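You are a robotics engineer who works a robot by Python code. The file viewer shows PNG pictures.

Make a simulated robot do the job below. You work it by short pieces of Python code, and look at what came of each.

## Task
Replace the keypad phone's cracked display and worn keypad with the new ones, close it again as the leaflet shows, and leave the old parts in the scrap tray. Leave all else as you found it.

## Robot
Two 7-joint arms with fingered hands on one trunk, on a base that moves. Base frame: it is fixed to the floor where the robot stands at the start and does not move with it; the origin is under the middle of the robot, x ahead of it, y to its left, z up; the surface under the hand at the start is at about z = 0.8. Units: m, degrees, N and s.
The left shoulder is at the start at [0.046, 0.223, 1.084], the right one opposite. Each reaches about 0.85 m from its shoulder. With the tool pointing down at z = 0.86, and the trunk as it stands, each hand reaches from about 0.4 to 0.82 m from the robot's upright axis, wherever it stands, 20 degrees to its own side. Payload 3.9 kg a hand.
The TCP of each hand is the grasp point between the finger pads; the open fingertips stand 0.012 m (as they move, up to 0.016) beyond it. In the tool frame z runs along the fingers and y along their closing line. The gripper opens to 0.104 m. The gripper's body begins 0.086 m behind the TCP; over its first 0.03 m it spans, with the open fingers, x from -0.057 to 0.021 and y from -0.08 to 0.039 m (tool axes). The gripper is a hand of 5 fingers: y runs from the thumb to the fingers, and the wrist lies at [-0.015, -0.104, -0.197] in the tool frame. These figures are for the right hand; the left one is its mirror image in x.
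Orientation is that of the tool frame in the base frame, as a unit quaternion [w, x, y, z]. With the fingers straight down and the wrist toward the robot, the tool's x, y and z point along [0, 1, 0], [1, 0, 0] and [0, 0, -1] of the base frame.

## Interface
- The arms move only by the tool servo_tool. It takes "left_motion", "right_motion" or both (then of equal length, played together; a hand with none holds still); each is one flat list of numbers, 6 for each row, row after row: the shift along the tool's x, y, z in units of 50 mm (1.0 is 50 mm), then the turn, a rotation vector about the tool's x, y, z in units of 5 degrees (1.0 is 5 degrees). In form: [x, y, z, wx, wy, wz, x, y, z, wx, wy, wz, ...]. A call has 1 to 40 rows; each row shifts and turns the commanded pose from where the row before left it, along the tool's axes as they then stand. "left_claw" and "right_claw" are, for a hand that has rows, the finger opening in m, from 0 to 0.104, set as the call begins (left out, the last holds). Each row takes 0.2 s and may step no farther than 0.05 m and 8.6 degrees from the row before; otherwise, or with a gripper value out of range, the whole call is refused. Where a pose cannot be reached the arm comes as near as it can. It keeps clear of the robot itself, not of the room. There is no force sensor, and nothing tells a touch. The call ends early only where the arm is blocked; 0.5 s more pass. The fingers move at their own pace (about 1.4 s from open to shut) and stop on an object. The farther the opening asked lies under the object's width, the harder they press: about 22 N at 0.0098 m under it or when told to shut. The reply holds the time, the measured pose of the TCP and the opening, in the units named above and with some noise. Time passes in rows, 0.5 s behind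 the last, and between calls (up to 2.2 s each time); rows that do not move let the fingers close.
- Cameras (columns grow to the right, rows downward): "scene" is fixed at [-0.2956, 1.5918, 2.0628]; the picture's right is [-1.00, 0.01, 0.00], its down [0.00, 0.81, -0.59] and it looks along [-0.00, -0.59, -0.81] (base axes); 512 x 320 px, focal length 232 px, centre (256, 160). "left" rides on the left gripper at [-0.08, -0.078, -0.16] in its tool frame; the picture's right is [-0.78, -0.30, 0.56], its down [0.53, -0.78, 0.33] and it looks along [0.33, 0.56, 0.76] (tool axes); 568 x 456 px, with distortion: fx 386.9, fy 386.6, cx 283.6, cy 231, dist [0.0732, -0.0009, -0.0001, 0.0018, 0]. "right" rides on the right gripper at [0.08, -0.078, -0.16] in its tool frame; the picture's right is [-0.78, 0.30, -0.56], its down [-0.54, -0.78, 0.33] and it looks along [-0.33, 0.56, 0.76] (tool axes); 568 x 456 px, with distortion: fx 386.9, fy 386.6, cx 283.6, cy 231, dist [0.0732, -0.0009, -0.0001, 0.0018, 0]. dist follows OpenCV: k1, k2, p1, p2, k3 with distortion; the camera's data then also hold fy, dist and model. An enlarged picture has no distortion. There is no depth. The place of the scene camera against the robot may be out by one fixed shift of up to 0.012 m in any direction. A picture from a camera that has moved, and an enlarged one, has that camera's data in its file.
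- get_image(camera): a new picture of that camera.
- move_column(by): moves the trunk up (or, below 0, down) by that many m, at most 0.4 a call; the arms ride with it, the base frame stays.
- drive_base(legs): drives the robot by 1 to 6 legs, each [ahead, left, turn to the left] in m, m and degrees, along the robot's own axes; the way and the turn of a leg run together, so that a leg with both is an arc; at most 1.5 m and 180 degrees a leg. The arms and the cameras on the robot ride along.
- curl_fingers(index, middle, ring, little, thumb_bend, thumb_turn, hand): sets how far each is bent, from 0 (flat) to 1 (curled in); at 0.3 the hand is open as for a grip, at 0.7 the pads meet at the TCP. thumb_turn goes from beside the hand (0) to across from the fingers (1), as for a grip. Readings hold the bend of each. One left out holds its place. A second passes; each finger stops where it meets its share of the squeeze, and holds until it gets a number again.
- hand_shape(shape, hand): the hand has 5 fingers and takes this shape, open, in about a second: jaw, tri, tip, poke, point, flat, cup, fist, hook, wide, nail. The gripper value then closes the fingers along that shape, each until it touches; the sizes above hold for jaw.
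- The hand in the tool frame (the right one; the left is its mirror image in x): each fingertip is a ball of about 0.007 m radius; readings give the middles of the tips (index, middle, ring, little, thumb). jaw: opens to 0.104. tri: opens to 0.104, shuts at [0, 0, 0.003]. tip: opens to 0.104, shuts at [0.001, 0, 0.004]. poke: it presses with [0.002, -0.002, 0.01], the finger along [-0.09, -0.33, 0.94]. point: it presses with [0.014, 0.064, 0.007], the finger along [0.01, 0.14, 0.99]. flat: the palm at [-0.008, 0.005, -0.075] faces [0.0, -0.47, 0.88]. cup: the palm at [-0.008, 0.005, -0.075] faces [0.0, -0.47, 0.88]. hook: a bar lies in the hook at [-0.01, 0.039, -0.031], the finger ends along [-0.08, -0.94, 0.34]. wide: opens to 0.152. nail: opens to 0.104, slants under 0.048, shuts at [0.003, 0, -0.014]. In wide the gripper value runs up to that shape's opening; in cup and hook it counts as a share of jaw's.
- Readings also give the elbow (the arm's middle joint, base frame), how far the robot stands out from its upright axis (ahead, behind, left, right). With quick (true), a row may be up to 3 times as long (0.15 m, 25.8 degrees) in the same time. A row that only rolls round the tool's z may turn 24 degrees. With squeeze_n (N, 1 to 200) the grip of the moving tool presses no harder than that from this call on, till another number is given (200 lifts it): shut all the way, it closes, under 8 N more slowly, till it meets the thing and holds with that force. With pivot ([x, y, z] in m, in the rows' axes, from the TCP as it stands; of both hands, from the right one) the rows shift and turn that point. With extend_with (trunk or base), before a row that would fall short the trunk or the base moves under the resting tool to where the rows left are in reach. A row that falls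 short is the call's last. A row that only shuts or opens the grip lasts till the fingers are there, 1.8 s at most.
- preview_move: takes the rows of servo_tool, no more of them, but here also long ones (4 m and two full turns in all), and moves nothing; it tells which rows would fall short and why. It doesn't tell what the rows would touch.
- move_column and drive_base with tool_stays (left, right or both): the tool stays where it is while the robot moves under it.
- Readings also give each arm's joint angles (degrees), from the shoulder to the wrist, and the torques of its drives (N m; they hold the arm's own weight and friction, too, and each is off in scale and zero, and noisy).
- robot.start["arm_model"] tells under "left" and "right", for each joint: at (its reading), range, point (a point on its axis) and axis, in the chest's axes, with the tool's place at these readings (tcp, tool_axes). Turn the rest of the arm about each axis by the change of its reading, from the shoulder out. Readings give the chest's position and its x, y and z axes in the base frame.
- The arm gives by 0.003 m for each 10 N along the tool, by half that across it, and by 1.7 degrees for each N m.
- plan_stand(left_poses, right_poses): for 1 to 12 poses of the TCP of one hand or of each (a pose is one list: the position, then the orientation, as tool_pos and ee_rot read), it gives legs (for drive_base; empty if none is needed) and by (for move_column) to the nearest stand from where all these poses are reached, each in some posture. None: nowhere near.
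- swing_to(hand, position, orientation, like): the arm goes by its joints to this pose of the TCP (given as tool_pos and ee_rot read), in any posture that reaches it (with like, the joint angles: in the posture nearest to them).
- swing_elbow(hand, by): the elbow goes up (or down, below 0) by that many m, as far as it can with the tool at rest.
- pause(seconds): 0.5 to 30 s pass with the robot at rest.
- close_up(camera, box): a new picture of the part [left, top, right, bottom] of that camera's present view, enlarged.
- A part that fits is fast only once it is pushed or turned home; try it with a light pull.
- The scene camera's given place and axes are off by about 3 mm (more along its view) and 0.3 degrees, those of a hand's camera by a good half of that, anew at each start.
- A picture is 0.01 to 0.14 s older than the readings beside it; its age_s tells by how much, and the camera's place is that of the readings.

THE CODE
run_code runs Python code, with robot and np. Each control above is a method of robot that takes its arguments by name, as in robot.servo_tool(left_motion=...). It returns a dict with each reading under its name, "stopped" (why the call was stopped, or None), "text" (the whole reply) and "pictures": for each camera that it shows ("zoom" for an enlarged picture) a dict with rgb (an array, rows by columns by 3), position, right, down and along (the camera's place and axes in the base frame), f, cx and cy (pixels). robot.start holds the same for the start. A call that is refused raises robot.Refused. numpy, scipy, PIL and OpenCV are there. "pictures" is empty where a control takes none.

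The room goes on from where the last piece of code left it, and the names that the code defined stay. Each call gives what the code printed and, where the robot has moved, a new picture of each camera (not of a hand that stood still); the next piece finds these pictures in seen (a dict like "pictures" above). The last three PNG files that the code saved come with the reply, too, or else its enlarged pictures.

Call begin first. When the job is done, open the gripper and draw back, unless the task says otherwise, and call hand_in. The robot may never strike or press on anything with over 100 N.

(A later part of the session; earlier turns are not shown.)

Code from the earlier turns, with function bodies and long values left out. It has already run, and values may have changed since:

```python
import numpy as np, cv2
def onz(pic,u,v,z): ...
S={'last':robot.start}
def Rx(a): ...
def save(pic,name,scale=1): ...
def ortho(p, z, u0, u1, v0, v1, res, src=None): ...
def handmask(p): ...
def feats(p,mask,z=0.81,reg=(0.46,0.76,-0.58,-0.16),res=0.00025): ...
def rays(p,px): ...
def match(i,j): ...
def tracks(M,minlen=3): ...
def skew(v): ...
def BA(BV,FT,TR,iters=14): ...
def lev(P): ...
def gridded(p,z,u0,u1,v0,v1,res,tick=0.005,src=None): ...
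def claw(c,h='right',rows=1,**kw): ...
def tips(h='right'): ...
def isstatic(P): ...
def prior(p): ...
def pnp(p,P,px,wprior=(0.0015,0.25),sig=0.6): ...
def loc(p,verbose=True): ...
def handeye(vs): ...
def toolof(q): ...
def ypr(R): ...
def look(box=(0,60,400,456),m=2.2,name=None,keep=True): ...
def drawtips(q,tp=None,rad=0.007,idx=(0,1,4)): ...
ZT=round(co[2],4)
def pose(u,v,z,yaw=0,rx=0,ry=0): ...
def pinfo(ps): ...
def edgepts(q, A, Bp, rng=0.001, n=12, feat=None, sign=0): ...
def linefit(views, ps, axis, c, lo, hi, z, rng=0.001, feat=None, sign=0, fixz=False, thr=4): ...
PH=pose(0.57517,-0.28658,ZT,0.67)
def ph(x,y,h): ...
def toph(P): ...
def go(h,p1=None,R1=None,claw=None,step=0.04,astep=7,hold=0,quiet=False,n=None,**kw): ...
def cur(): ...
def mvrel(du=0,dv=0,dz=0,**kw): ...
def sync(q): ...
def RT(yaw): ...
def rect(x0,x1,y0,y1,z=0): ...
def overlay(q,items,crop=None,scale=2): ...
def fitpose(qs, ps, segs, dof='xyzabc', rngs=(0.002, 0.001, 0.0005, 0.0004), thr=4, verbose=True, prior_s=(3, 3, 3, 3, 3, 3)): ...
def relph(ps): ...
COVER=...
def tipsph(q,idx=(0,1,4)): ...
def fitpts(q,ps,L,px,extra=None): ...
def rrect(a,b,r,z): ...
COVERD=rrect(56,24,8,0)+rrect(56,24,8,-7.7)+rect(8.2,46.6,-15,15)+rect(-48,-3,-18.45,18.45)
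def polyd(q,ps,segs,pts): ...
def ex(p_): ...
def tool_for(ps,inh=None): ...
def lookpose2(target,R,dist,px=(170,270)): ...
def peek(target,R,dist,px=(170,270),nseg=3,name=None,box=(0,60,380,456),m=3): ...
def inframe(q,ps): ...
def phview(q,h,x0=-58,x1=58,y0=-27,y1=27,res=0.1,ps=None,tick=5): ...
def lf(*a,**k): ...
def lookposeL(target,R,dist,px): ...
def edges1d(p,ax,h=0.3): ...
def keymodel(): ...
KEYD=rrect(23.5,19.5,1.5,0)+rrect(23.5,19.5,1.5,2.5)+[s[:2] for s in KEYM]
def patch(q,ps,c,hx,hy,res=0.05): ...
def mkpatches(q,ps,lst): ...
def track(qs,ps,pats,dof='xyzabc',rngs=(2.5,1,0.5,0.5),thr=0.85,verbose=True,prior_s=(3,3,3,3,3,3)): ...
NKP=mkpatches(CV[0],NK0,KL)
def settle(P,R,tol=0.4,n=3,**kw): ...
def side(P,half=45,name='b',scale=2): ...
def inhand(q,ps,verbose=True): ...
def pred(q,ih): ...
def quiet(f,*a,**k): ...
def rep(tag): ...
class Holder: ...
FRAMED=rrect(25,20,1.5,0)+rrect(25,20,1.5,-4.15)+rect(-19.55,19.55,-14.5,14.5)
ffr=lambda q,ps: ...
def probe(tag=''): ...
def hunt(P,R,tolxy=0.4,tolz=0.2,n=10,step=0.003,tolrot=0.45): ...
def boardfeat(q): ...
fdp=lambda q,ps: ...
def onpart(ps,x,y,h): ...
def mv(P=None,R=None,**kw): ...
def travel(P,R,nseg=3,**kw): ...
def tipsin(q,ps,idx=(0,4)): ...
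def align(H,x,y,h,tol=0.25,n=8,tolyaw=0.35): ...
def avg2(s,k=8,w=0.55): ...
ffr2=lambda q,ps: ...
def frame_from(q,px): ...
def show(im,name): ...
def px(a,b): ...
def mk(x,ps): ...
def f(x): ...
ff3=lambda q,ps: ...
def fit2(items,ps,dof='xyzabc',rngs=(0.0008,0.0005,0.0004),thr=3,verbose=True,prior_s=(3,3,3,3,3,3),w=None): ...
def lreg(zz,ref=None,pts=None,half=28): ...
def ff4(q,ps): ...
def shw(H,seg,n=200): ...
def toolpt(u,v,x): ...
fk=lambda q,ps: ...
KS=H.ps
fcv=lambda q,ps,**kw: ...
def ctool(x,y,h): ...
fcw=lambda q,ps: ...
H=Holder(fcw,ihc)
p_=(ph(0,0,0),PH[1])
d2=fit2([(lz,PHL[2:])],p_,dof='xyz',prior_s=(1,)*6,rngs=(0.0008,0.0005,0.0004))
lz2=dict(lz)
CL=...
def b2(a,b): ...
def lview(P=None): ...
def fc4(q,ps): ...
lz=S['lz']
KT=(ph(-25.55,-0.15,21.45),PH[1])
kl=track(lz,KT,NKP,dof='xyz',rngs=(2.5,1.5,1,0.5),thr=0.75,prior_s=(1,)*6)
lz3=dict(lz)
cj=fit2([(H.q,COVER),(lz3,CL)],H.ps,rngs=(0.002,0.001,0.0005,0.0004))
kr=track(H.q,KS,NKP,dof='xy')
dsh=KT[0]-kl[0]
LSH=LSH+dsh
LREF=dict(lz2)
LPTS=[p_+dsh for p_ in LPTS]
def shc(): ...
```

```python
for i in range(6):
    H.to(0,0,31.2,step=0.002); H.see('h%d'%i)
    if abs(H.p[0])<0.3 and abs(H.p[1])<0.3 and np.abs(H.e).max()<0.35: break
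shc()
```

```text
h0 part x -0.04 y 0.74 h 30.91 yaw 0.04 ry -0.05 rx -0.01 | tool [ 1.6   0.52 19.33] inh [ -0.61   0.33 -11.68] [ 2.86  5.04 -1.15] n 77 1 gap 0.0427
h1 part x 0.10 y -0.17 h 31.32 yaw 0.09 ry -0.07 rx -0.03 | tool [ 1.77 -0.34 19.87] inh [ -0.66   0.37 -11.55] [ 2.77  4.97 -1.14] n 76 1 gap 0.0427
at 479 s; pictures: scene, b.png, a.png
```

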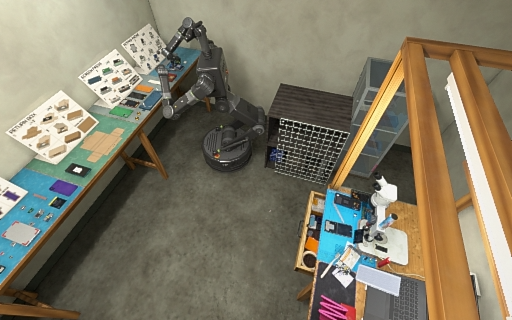

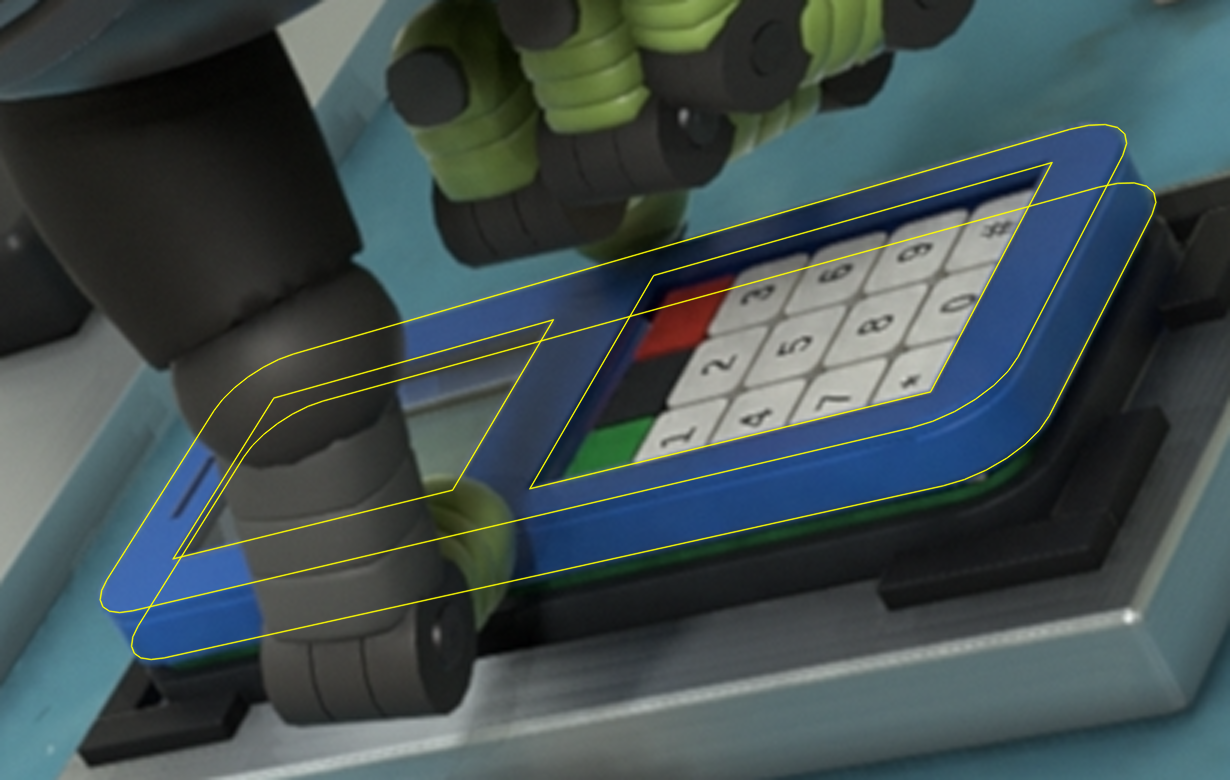

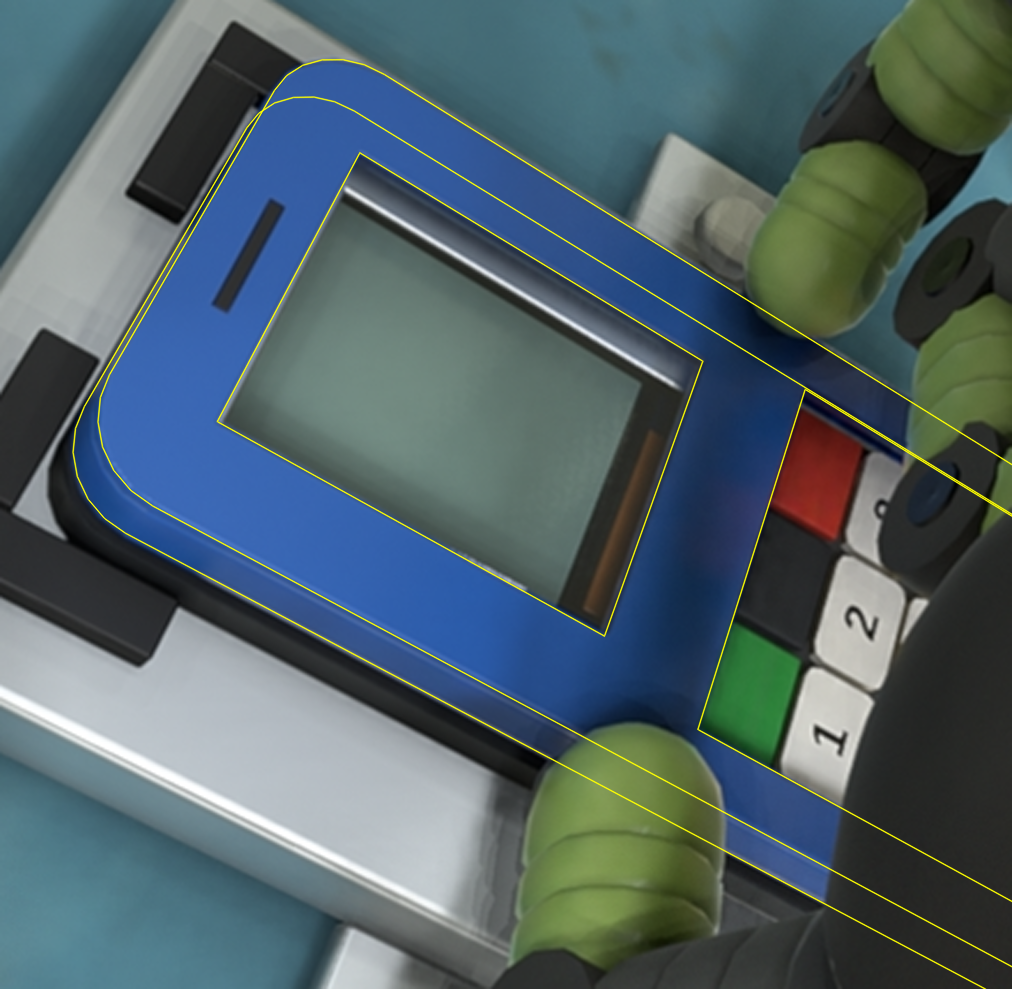

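```python
H.to(0,0,29.6,step=0.0006); H.see('29.6')
shc()
```

```text
29.6 part x -1.01 y -1.52 h 29.96 yaw 0.24 ry 0.37 rx 1.51 | tool [ 1.04 -1.24 18.85] inh [ -1.07   0.8  -11.22] [ 4.32  5.44 -1.06] n 78 1 gap 0.0419
at 480 s; pictures: scene, b.png, a.png
```

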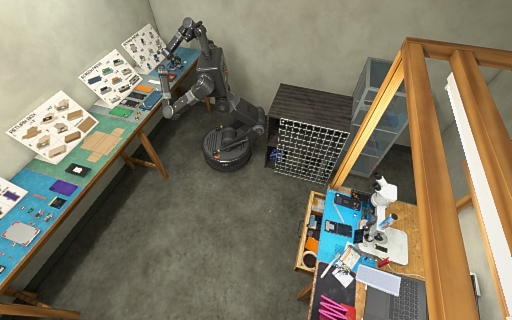

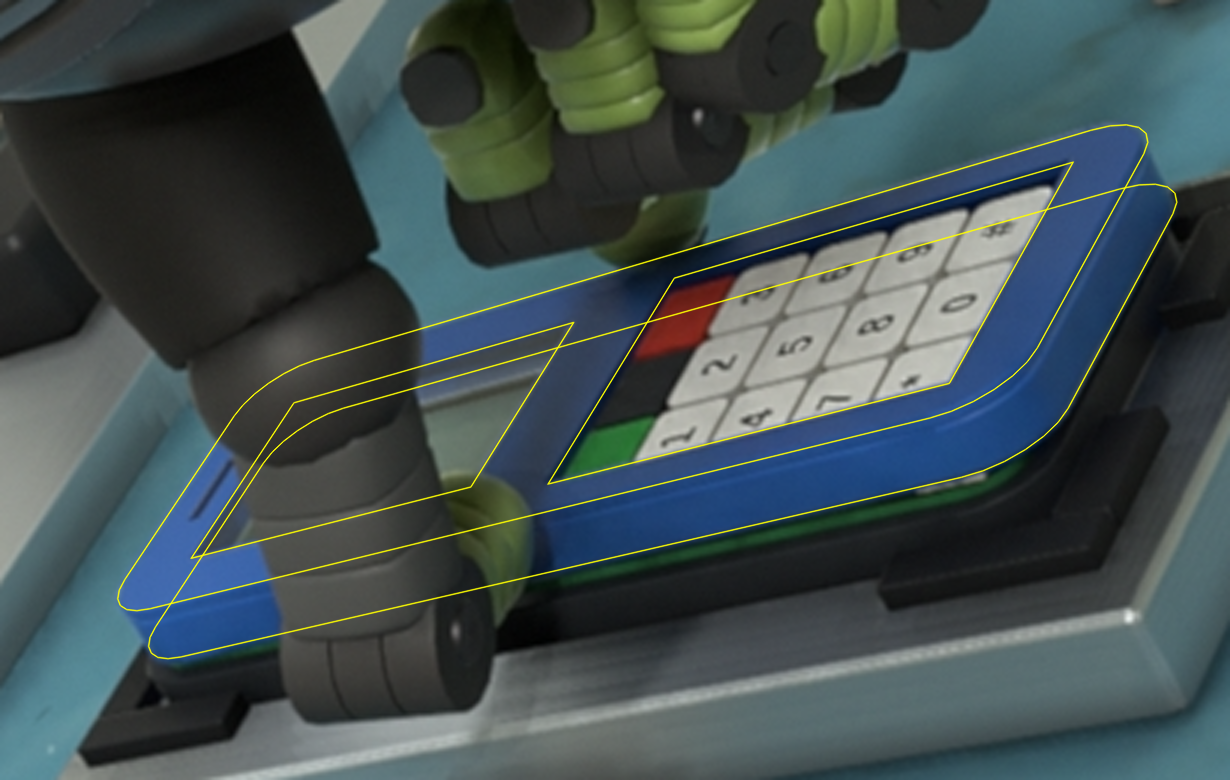

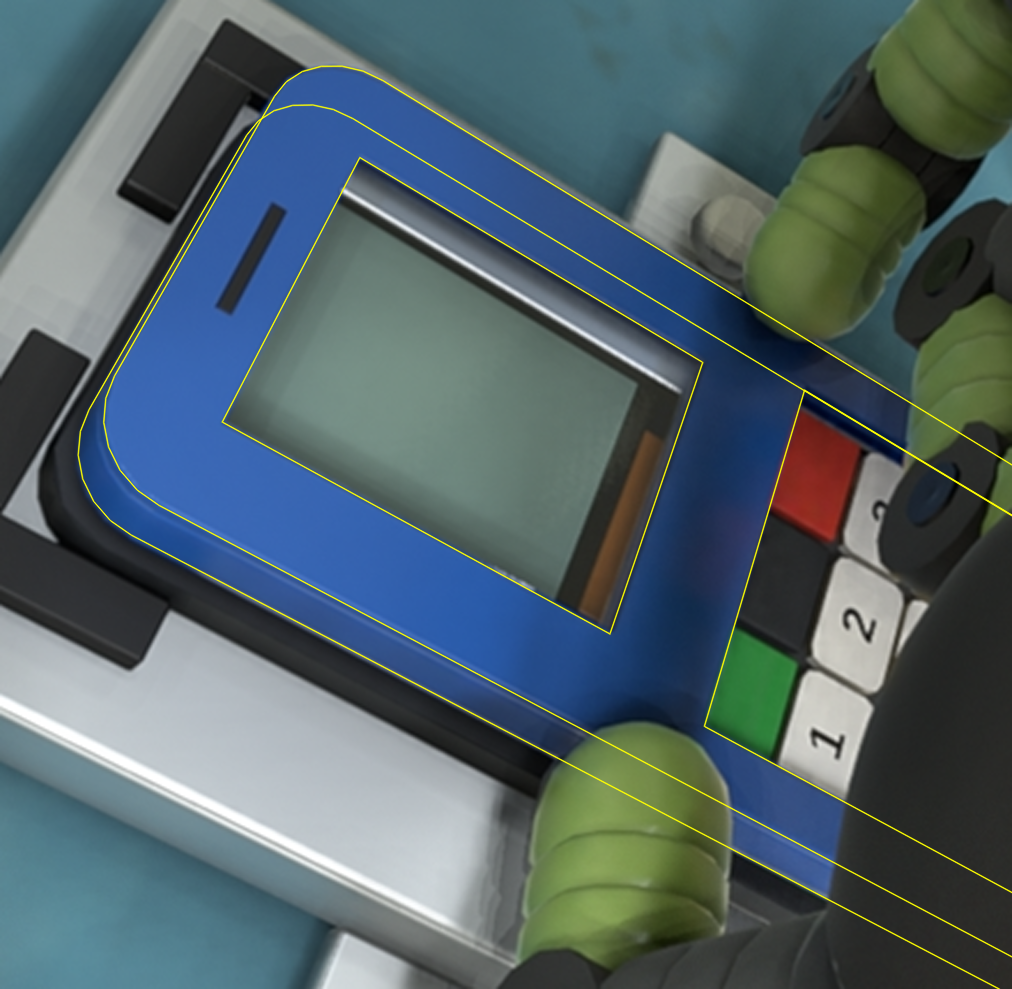

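```python
print(np.array([o[0] for o in H.offs]).round(4)*1000)
print(np.array(S['last']['right_fingertips'])[[0,4]].tolist(), tipsin(H.q,H.ps,(0,4)))
mvrel(du=0.7,dv=1.1,dz=0.1,step=0.002,hold=1); H.see('c1')
print(np.array(S['last']['right_fingertips'])[[0,4]].tolist(), tipsin(H.q,H.ps,(0,4)))
shc()
```

```text
[[-0.6 -1.1  2.7]
 [-0.7 -0.4  2.1]
 [ 0.4 -0.   2.5]
 [ 0.6  0.1  2. ]
 [-0.  -0.8  2.4]
 [-0.1 -0.   1.9]
 [ 0.1 -0.3  2.3]
 [-0.6 -1.4  3. ]]
[[0.0008, 0.0287, -0.0125], [0.0016, -0.0288, -0.0151]] [[2.2, -27.7, 3.6], [1.9, 29.9, 1.8]]
c1 part x -0.90 y -0.39 h 29.26 yaw 0.27 ry -0.41 rx 1.78 | tool [ 1.35  0.05 18.07] inh [ -1.28   0.96 -11.31] [ 4.62  4.56 -0.99] n 69 1 gap 0.0419
[[0.0008, 0.0287, -0.0125], [0.0016, -0.0287, -0.0147]] [[2.4, -27.5, 3.6], [2.2, 29.9, 1.2]]
at 481 s; pictures: scene, b.png, a.png
```

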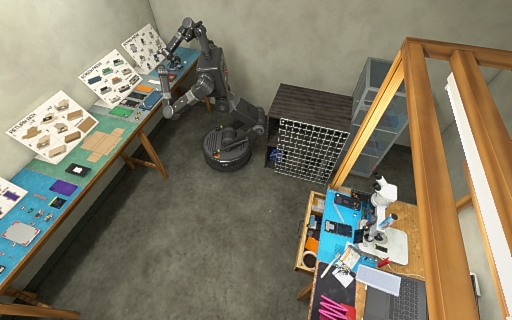

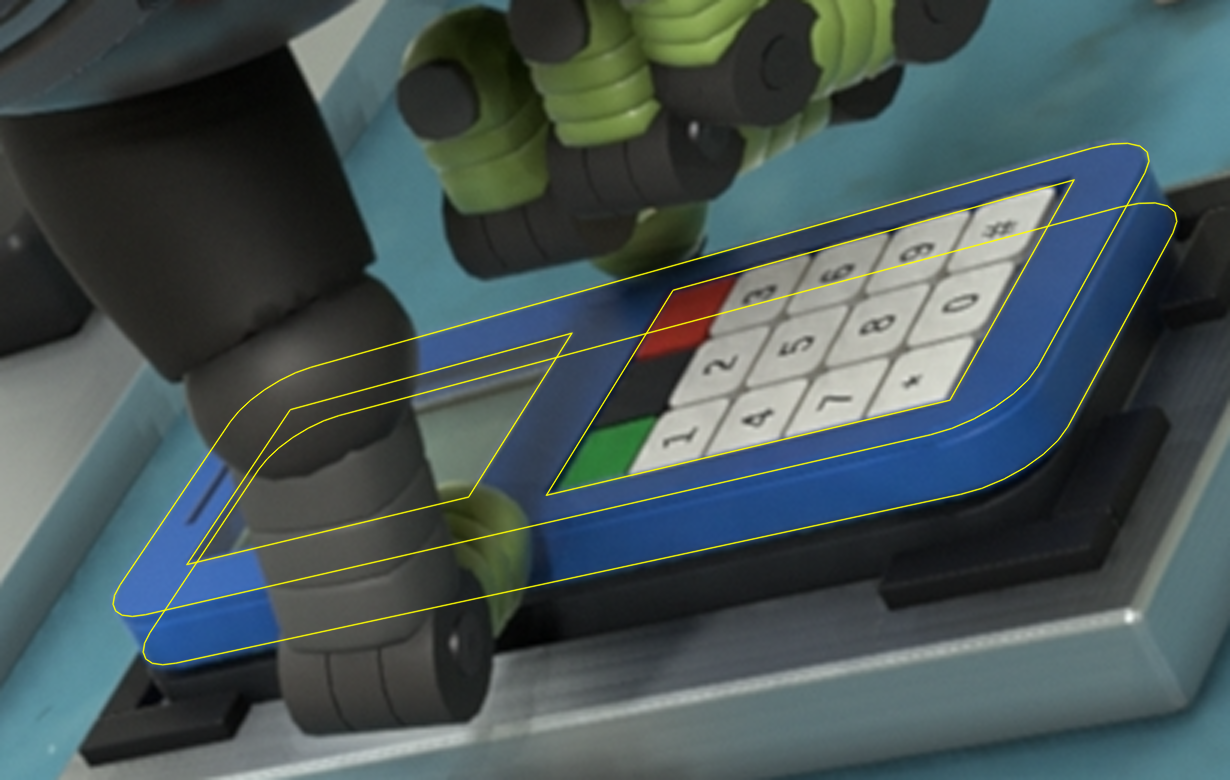

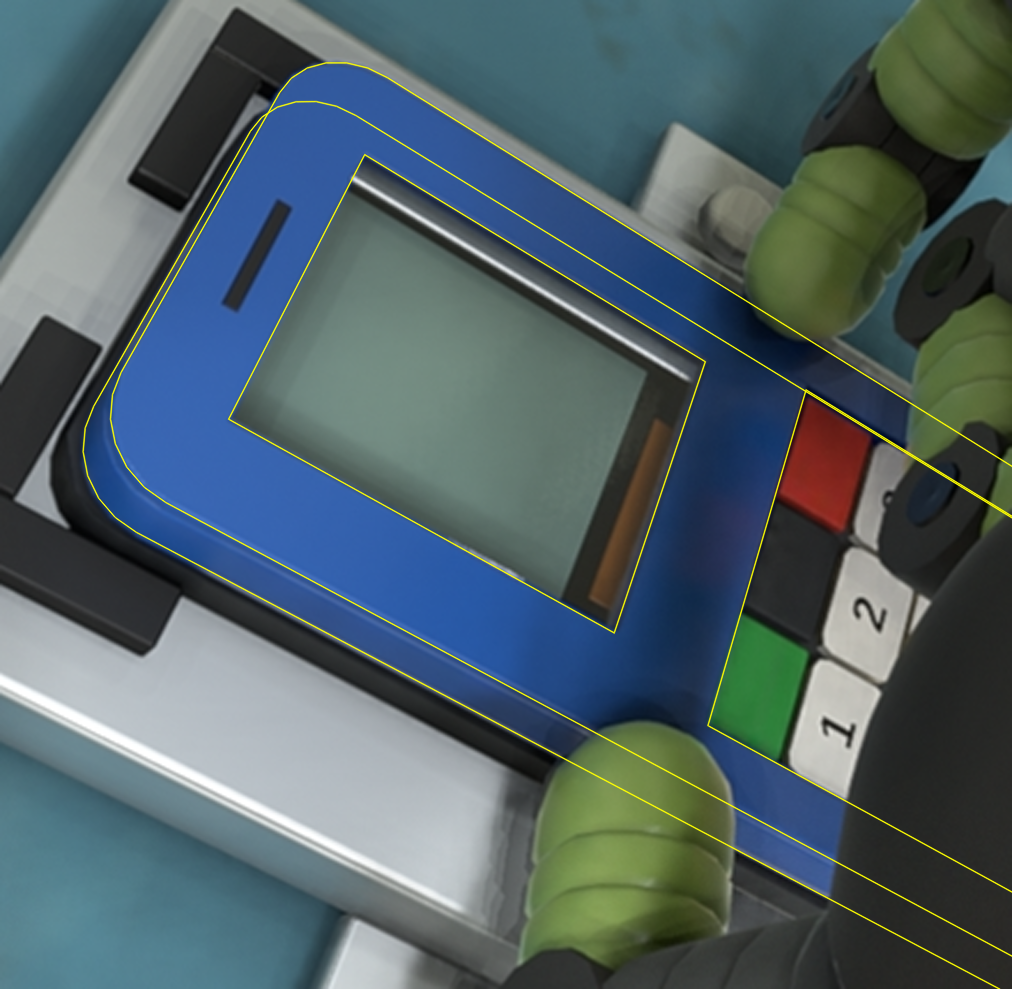

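```python
sync(H.q); P,R=tool_for((ph(0,0,29.1),PH[1]),H.ih); mv(P,R,step=0.002,hold=1); H.see('c2')
print(np.array(S['last']['right_fingertips'])[[0,4]].tolist(), tipsin(H.q,H.ps,(0,4)))
shc()
```

```text
c2 part x -0.22 y 0.28 h 29.14 yaw -0.07 ry 0.54 rx 0.21 | tool [ 2.02  0.55 18.12] inh [ -1.42   1.11 -11.11] [ 4.72  4.86 -0.81] n 79 1 gap 0.0419
[[0.0008, 0.0287, -0.0125], [0.0016, -0.0287, -0.0147]] [[2.4, -27.3, 3.9], [2.4, 30.1, 1.4]]
at 482 s; pictures: scene, b.png, a.png
```

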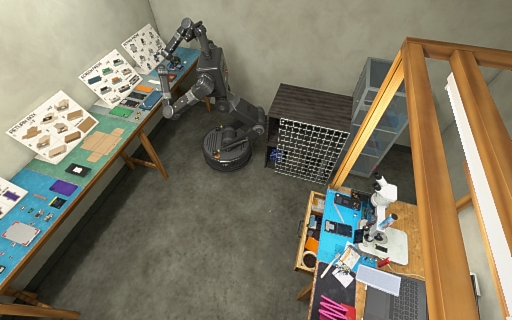

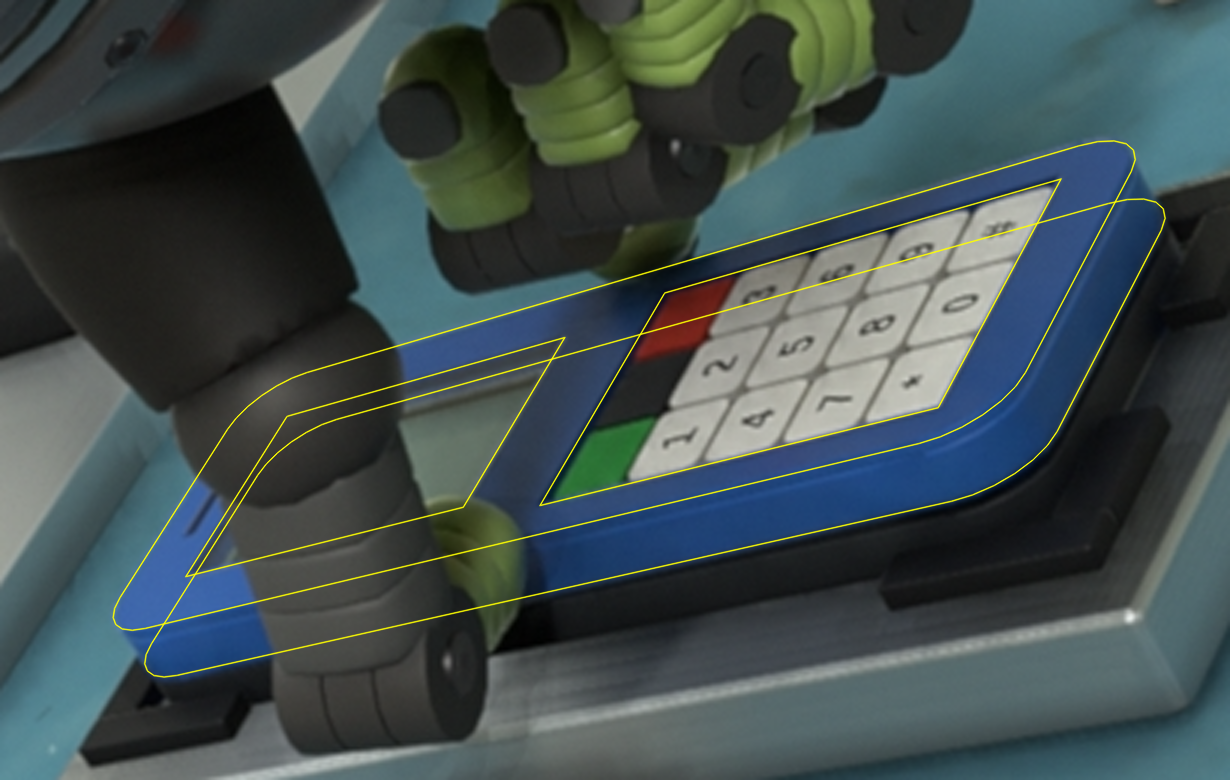

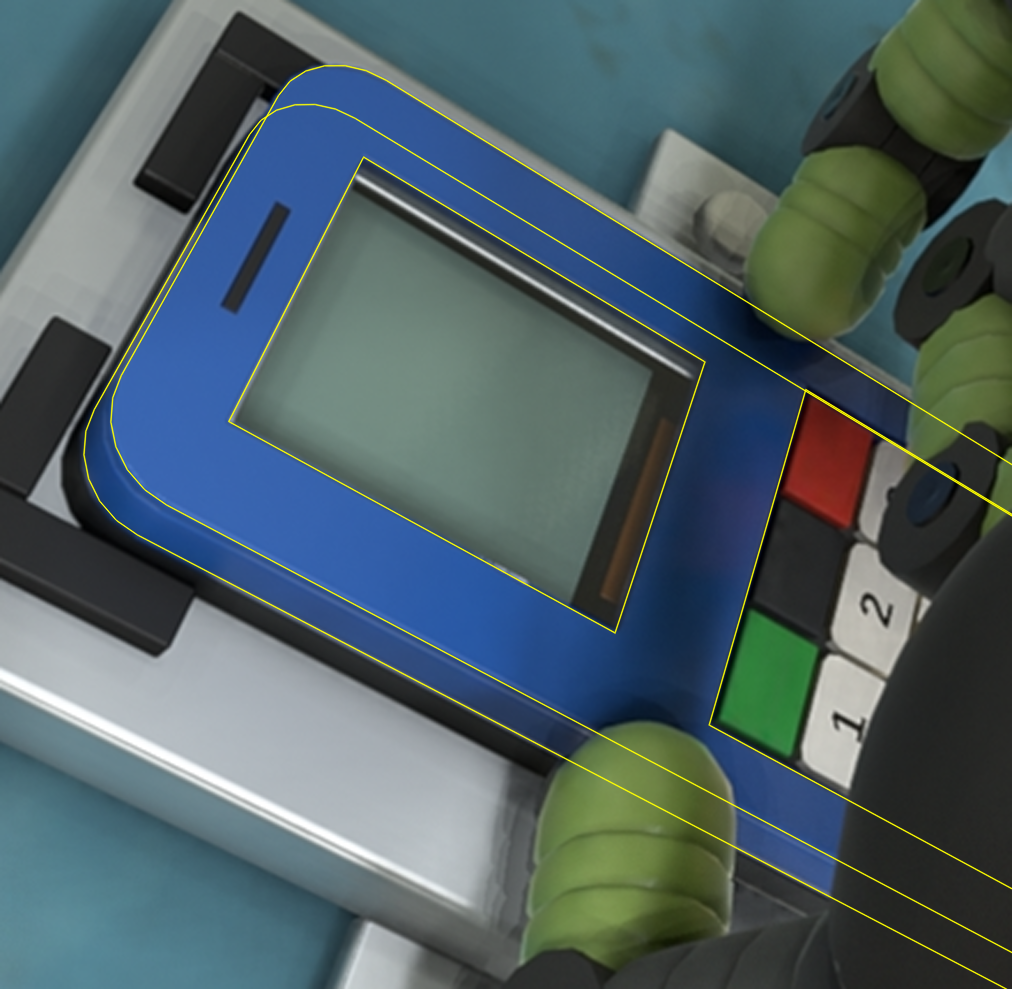

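```python
mvrel(du=0.1,dv=-0.15,dz=-0.9,step=0.001,hold=1); H.see('c3')
print(np.array(S['last']['right_fingertips'])[[0,4]].tolist(), tipsin(H.q,H.ps,(0,4)))
shc()
```

```text
c3 part x -0.11 y 0.14 h 28.56 yaw 0.00 ry -0.11 rx -0.01 | tool [ 2.13  0.19 17.24] inh [ -1.38   0.92 -11.42] [ 4.49  4.29 -0.79] n 74 1 gap 0.0419
[[0.0008, 0.0287, -0.0125], [0.0016, -0.0287, -0.0147]] [[2.4, -27.6, 3.4], [2.4, 29.8, 1.1]]
at 482 s; pictures: scene, b.png, a.png
```

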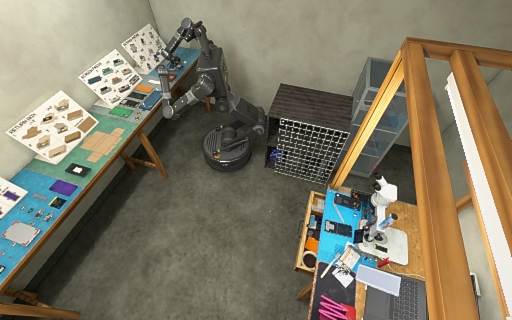

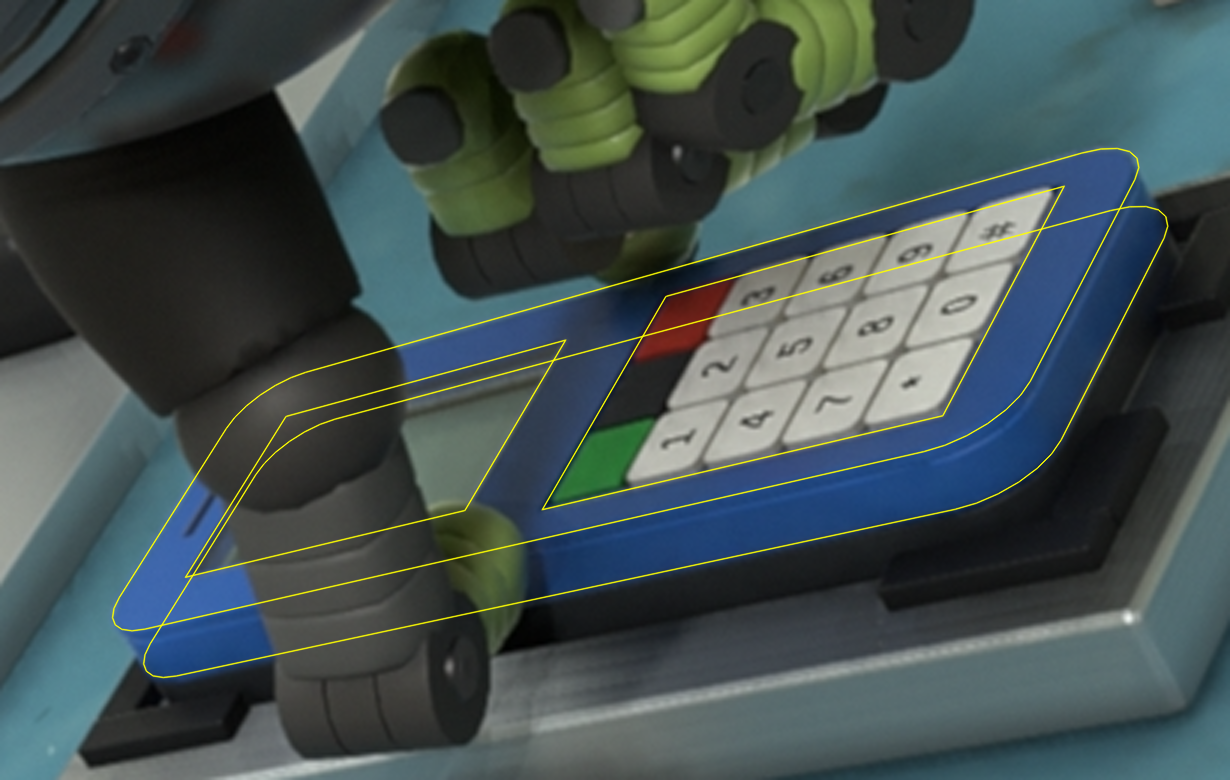

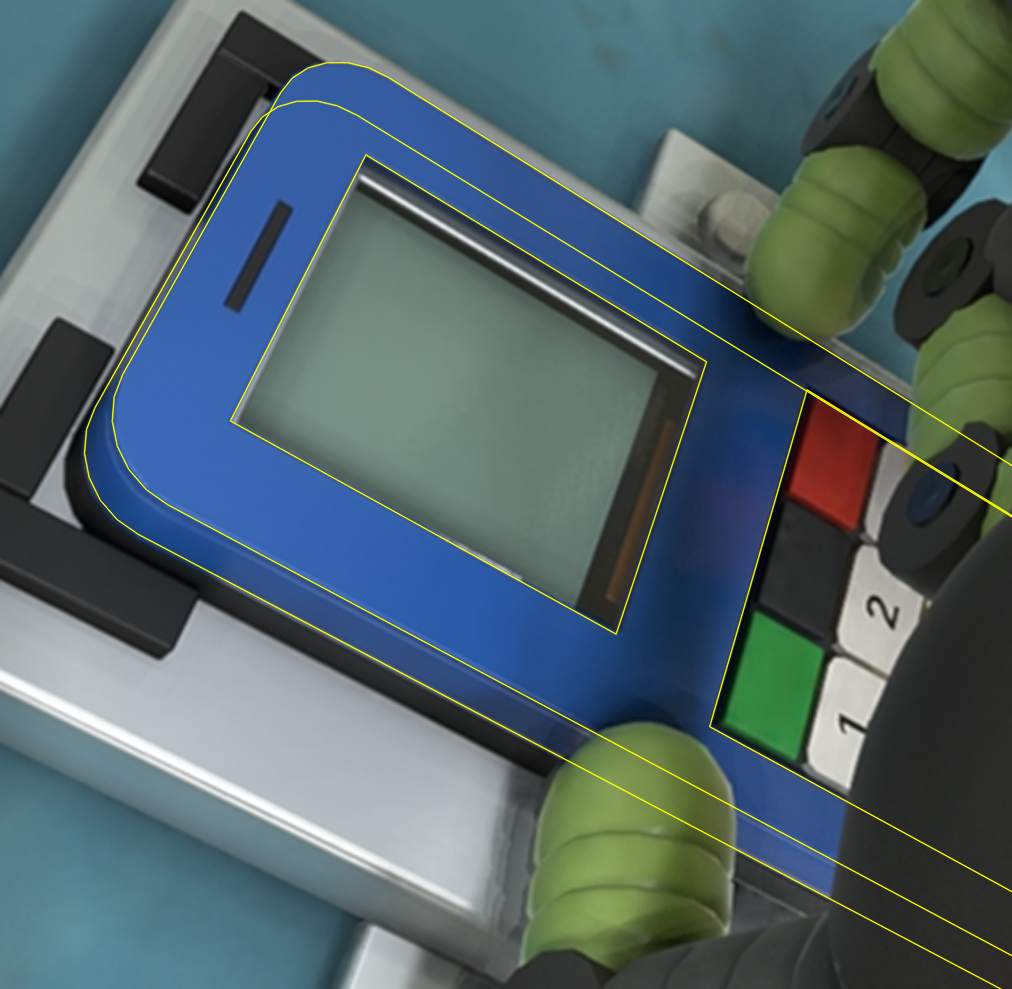

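```python
r=claw(0.054,rows=3); print(r['right_finger_gap'])
H.see('released'); CS=H.ps
mvrel(dz=14,step=0.004); H.avg(); mv(ph(2.5,0,66),RT(-89.33),step=0.015,hold=1)
q=look(name='a'); sync(q); c=fc4(q,CS); relph(c); save(S['lz'],'b',2)
```

```text
0.0539
released part x -0.05 y 0.07 h 28.53 yaw 0.02 ry -0.12 rx -0.05 | tool [ 1.99  0.22 16.64] inh [ -1.14   1.06 -11.97] [ 4.43  4.24 -0.76] n 84 1 gap 0.0539
loc: 100/125 inliers, med 0.57 px, corr [ 0.11  0.34  0.65 -0.05  0.03  0.1 ]
tool by vision [ 576.85 -288.06  867.2 ] [-8.925e+01  7.000e-02 -2.000e-02] | read [ 576.9 -287.8  866.6] [-8.935e+01  1.100e-01  2.000e-02] | cmd [ 578.7 -285.7  864.9] [-8.929e+01 -5.000e-02  2.000e-02]
fit u 575.26 v -286.53 h 28.64 yaw 0.77 ry 0.32 rx -0.06 | n 256 in 254 med 0.16 sd [0.03 0.03 0.09 0.12 0.13 0.06]
fit u 575.21 v -286.59 h 28.38 yaw 0.85 ry -0.08 rx -0.12 | n 410 in 399 med 0.19 sd [0.02 0.02 0.03 0.07 0.06 0.05]
   in phone frame: x 0.04 y -0.01 h 28.38 yaw 0.18 ry -0.08 rx -0.12
at 486 s; pictures: scene, right, a.png, b.png
```

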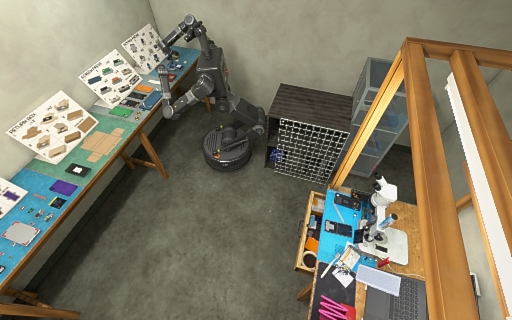

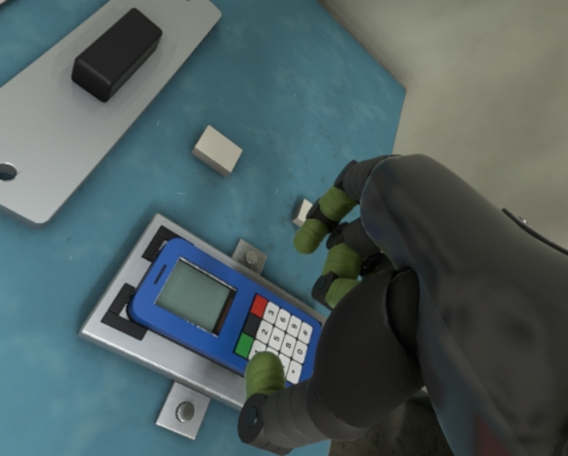

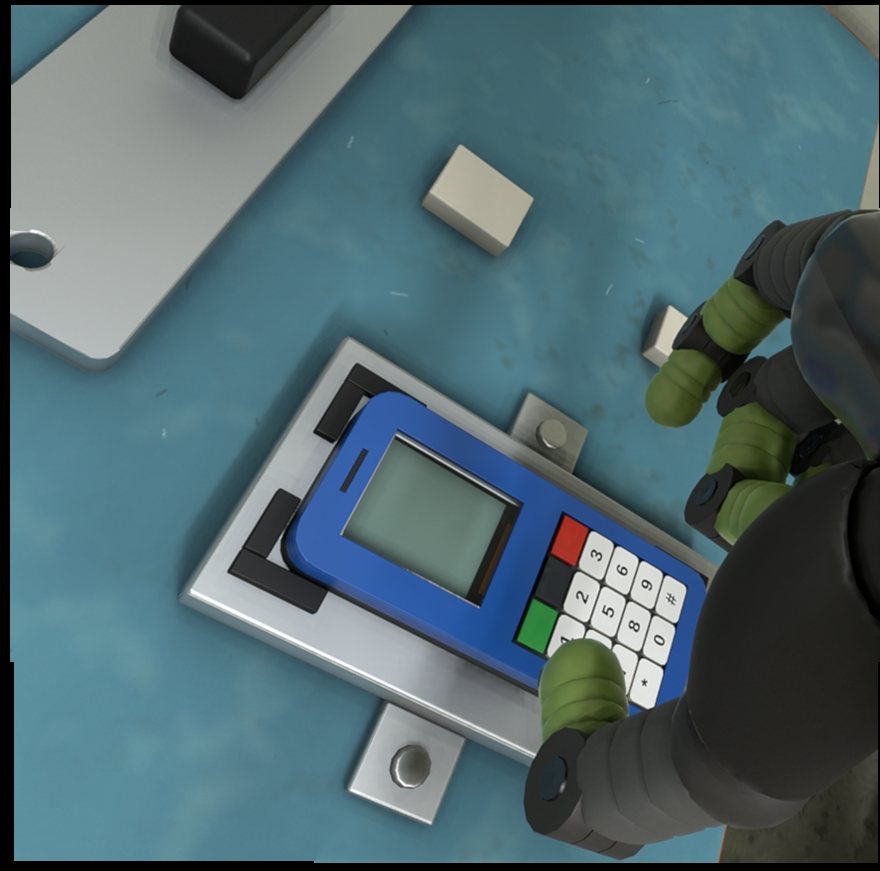

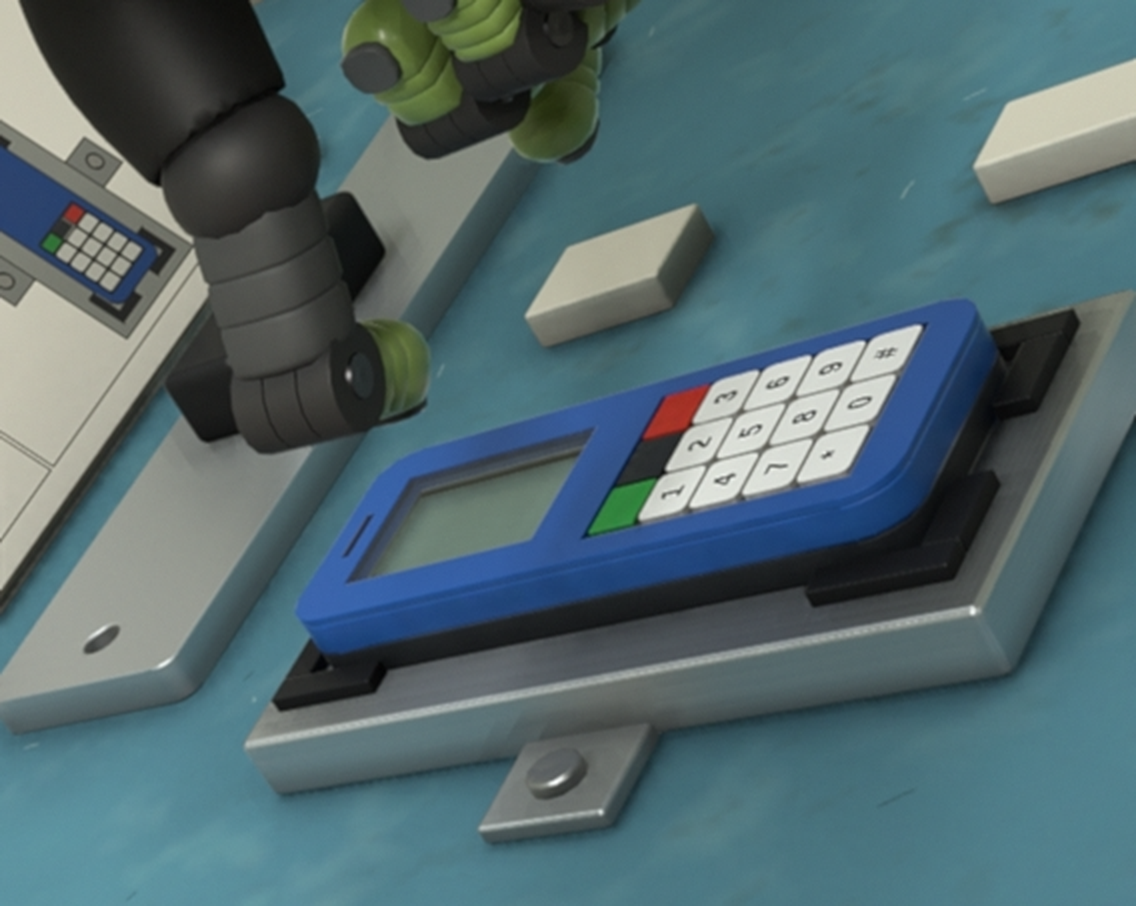

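```python
S['last']=robot.hand_shape(shape='tip',hand='right')
r=claw(0.022,rows=6,squeeze_n=20); print(r['right_finger_gap'],r['right_fingertips'])
mv(ph(2.5,0,45),RT(-89.33),step=0.008,hold=1)
q=look(name='a'); sync(q); print(tipsph(q,(0,1,2,3,4)))
S['lz']=lview(); save(S['lz'],'b',2)
```

```text
0.0196 [[0.0004, 0.017, 0.004], [-0.0094, -0.0039, -0.047], [-0.0251, -0.0069, -0.0549], [-0.036, -0.0081, -0.0617], [-0.0002, -0.0188, 0.0031]]
loc: 84/107 inliers, med 0.54 px, corr [-1.05 -0.46 -0.08 -0.15  0.07 -0.07]
tool by vision [ 579.22 -285.13  845.5 ] [-8.921e+01 -3.000e-02  5.000e-02] | read [ 578.5 -285.1  845.8] [-89.35   0.09   0.13] | cmd [ 579.5 -284.2  843.6] [-8.937e+01 -1.200e-01  5.000e-02]
[[4.5, -15.6, 40.6], [-5.3, 5.2, 91.6], [-21.0, 8.2, 99.5], [-31.9, 9.4, 106.3], [3.8, 20.2, 41.5]]
at 491 s; pictures: scene, right, a.png, b.png
```

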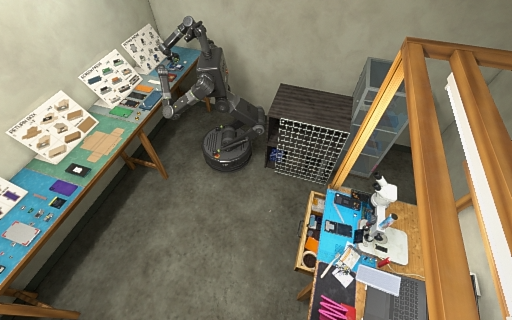

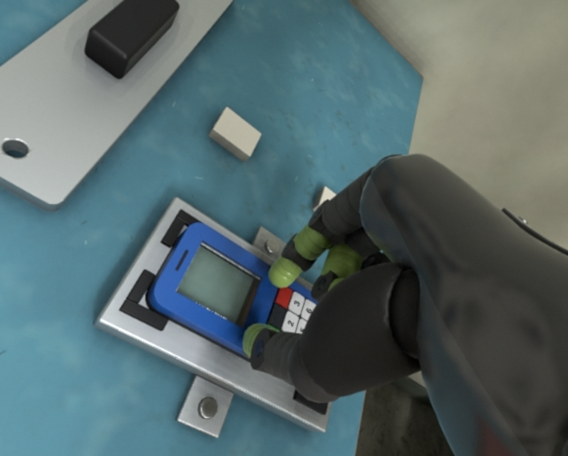

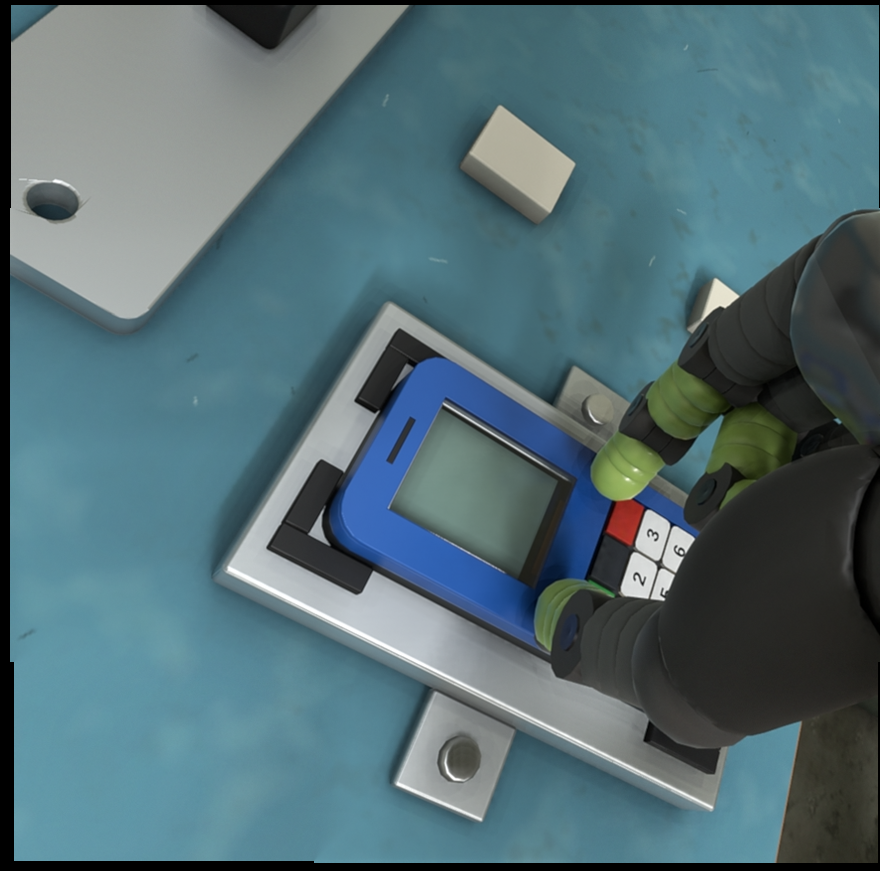

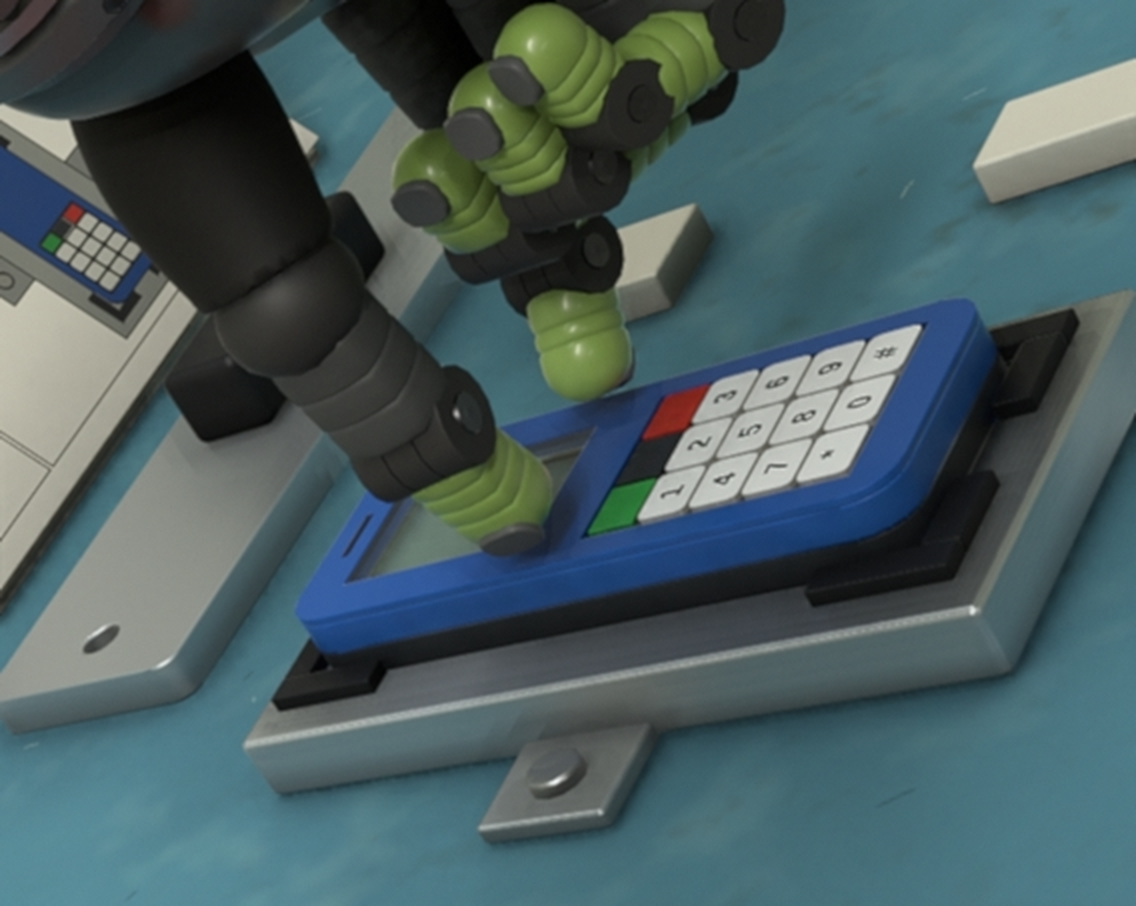

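```python
Rp=PH[1]@Rx(-1.0)@RT(-90)
mv(ph(2.8,-0.9,42),Rp,step=0.002,hold=1); q=quiet(look); sync(q); print(tipsph(q,(0,4)),toph(toolof(q)[0]))
for hh in (39,37,35,33.5):
    mv(ph(2.8,-0.9,hh),Rp,step=0.001,hold=2); q=quiet(look); c=quiet(fc4,q,CS); tz=toph(toolof(q)[0])
    print(hh,tipsph(q,(0,4)),tz.round(2),'F~%.0f'%((tz[2]-hh)/0.3),S['last']['right_joint torques']); relph(c)
    if max(abs(t[1]) for t in tipsph(q,(0,4)))>22.5: break
save(S['lz'],'b',2); save(q,'a')
```

```text
[[2.3, -17.9, 38.4], [1.9, 17.9, 38.5]] [ 1.98915958 -0.81369258 42.00613578]
39 [[3.1, -17.8, 36.0], [2.9, 18.9, 37.7]] [ 2.76 -0.73 39.78] F~3 [9.76, 5.61, 6.42, -1.81, -0.21, -0.66, 0.13]
   in phone frame: x -0.04 y 0.09 h 28.47 yaw -0.01 ry -0.08 rx 0.03
37 [[3.9, -17.8, 35.5], [2.5, 18.8, 36.0]] [ 4.   -0.4  39.61] F~9 [9.13, 4.13, 5.26, -1.39, -0.13, -0.35, 0.05]
   in phone frame: x -0.05 y 0.12 h 28.48 yaw -0.03 ry -0.05 rx -0.14
35 [[3.3, -18.0, 35.5], [3.3, 18.3, 36.8]] [ 3.46 -0.55 39.53] F~15 [7.63, 5.07, 4.59, -1.5, 0.02, 0.36, 0.05]
   in phone frame: x 0.05 y 0.01 h 28.41 yaw 0.00 ry -0.02 rx -0.06
33.5 [[3.5, -18.2, 35.4], [3.7, 18.0, 37.3]] [ 3.81 -0.89 40.03] F~22 [6.48, 4.71, 4.11, -0.72, 0.26, 0.61, 0.11]
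   in phone frame: x 0.00 y 0.06 h 28.47 yaw -0.05 ry -0.02 rx -0.02
at 497 s; pictures: scene, right, b.png, a.png
```

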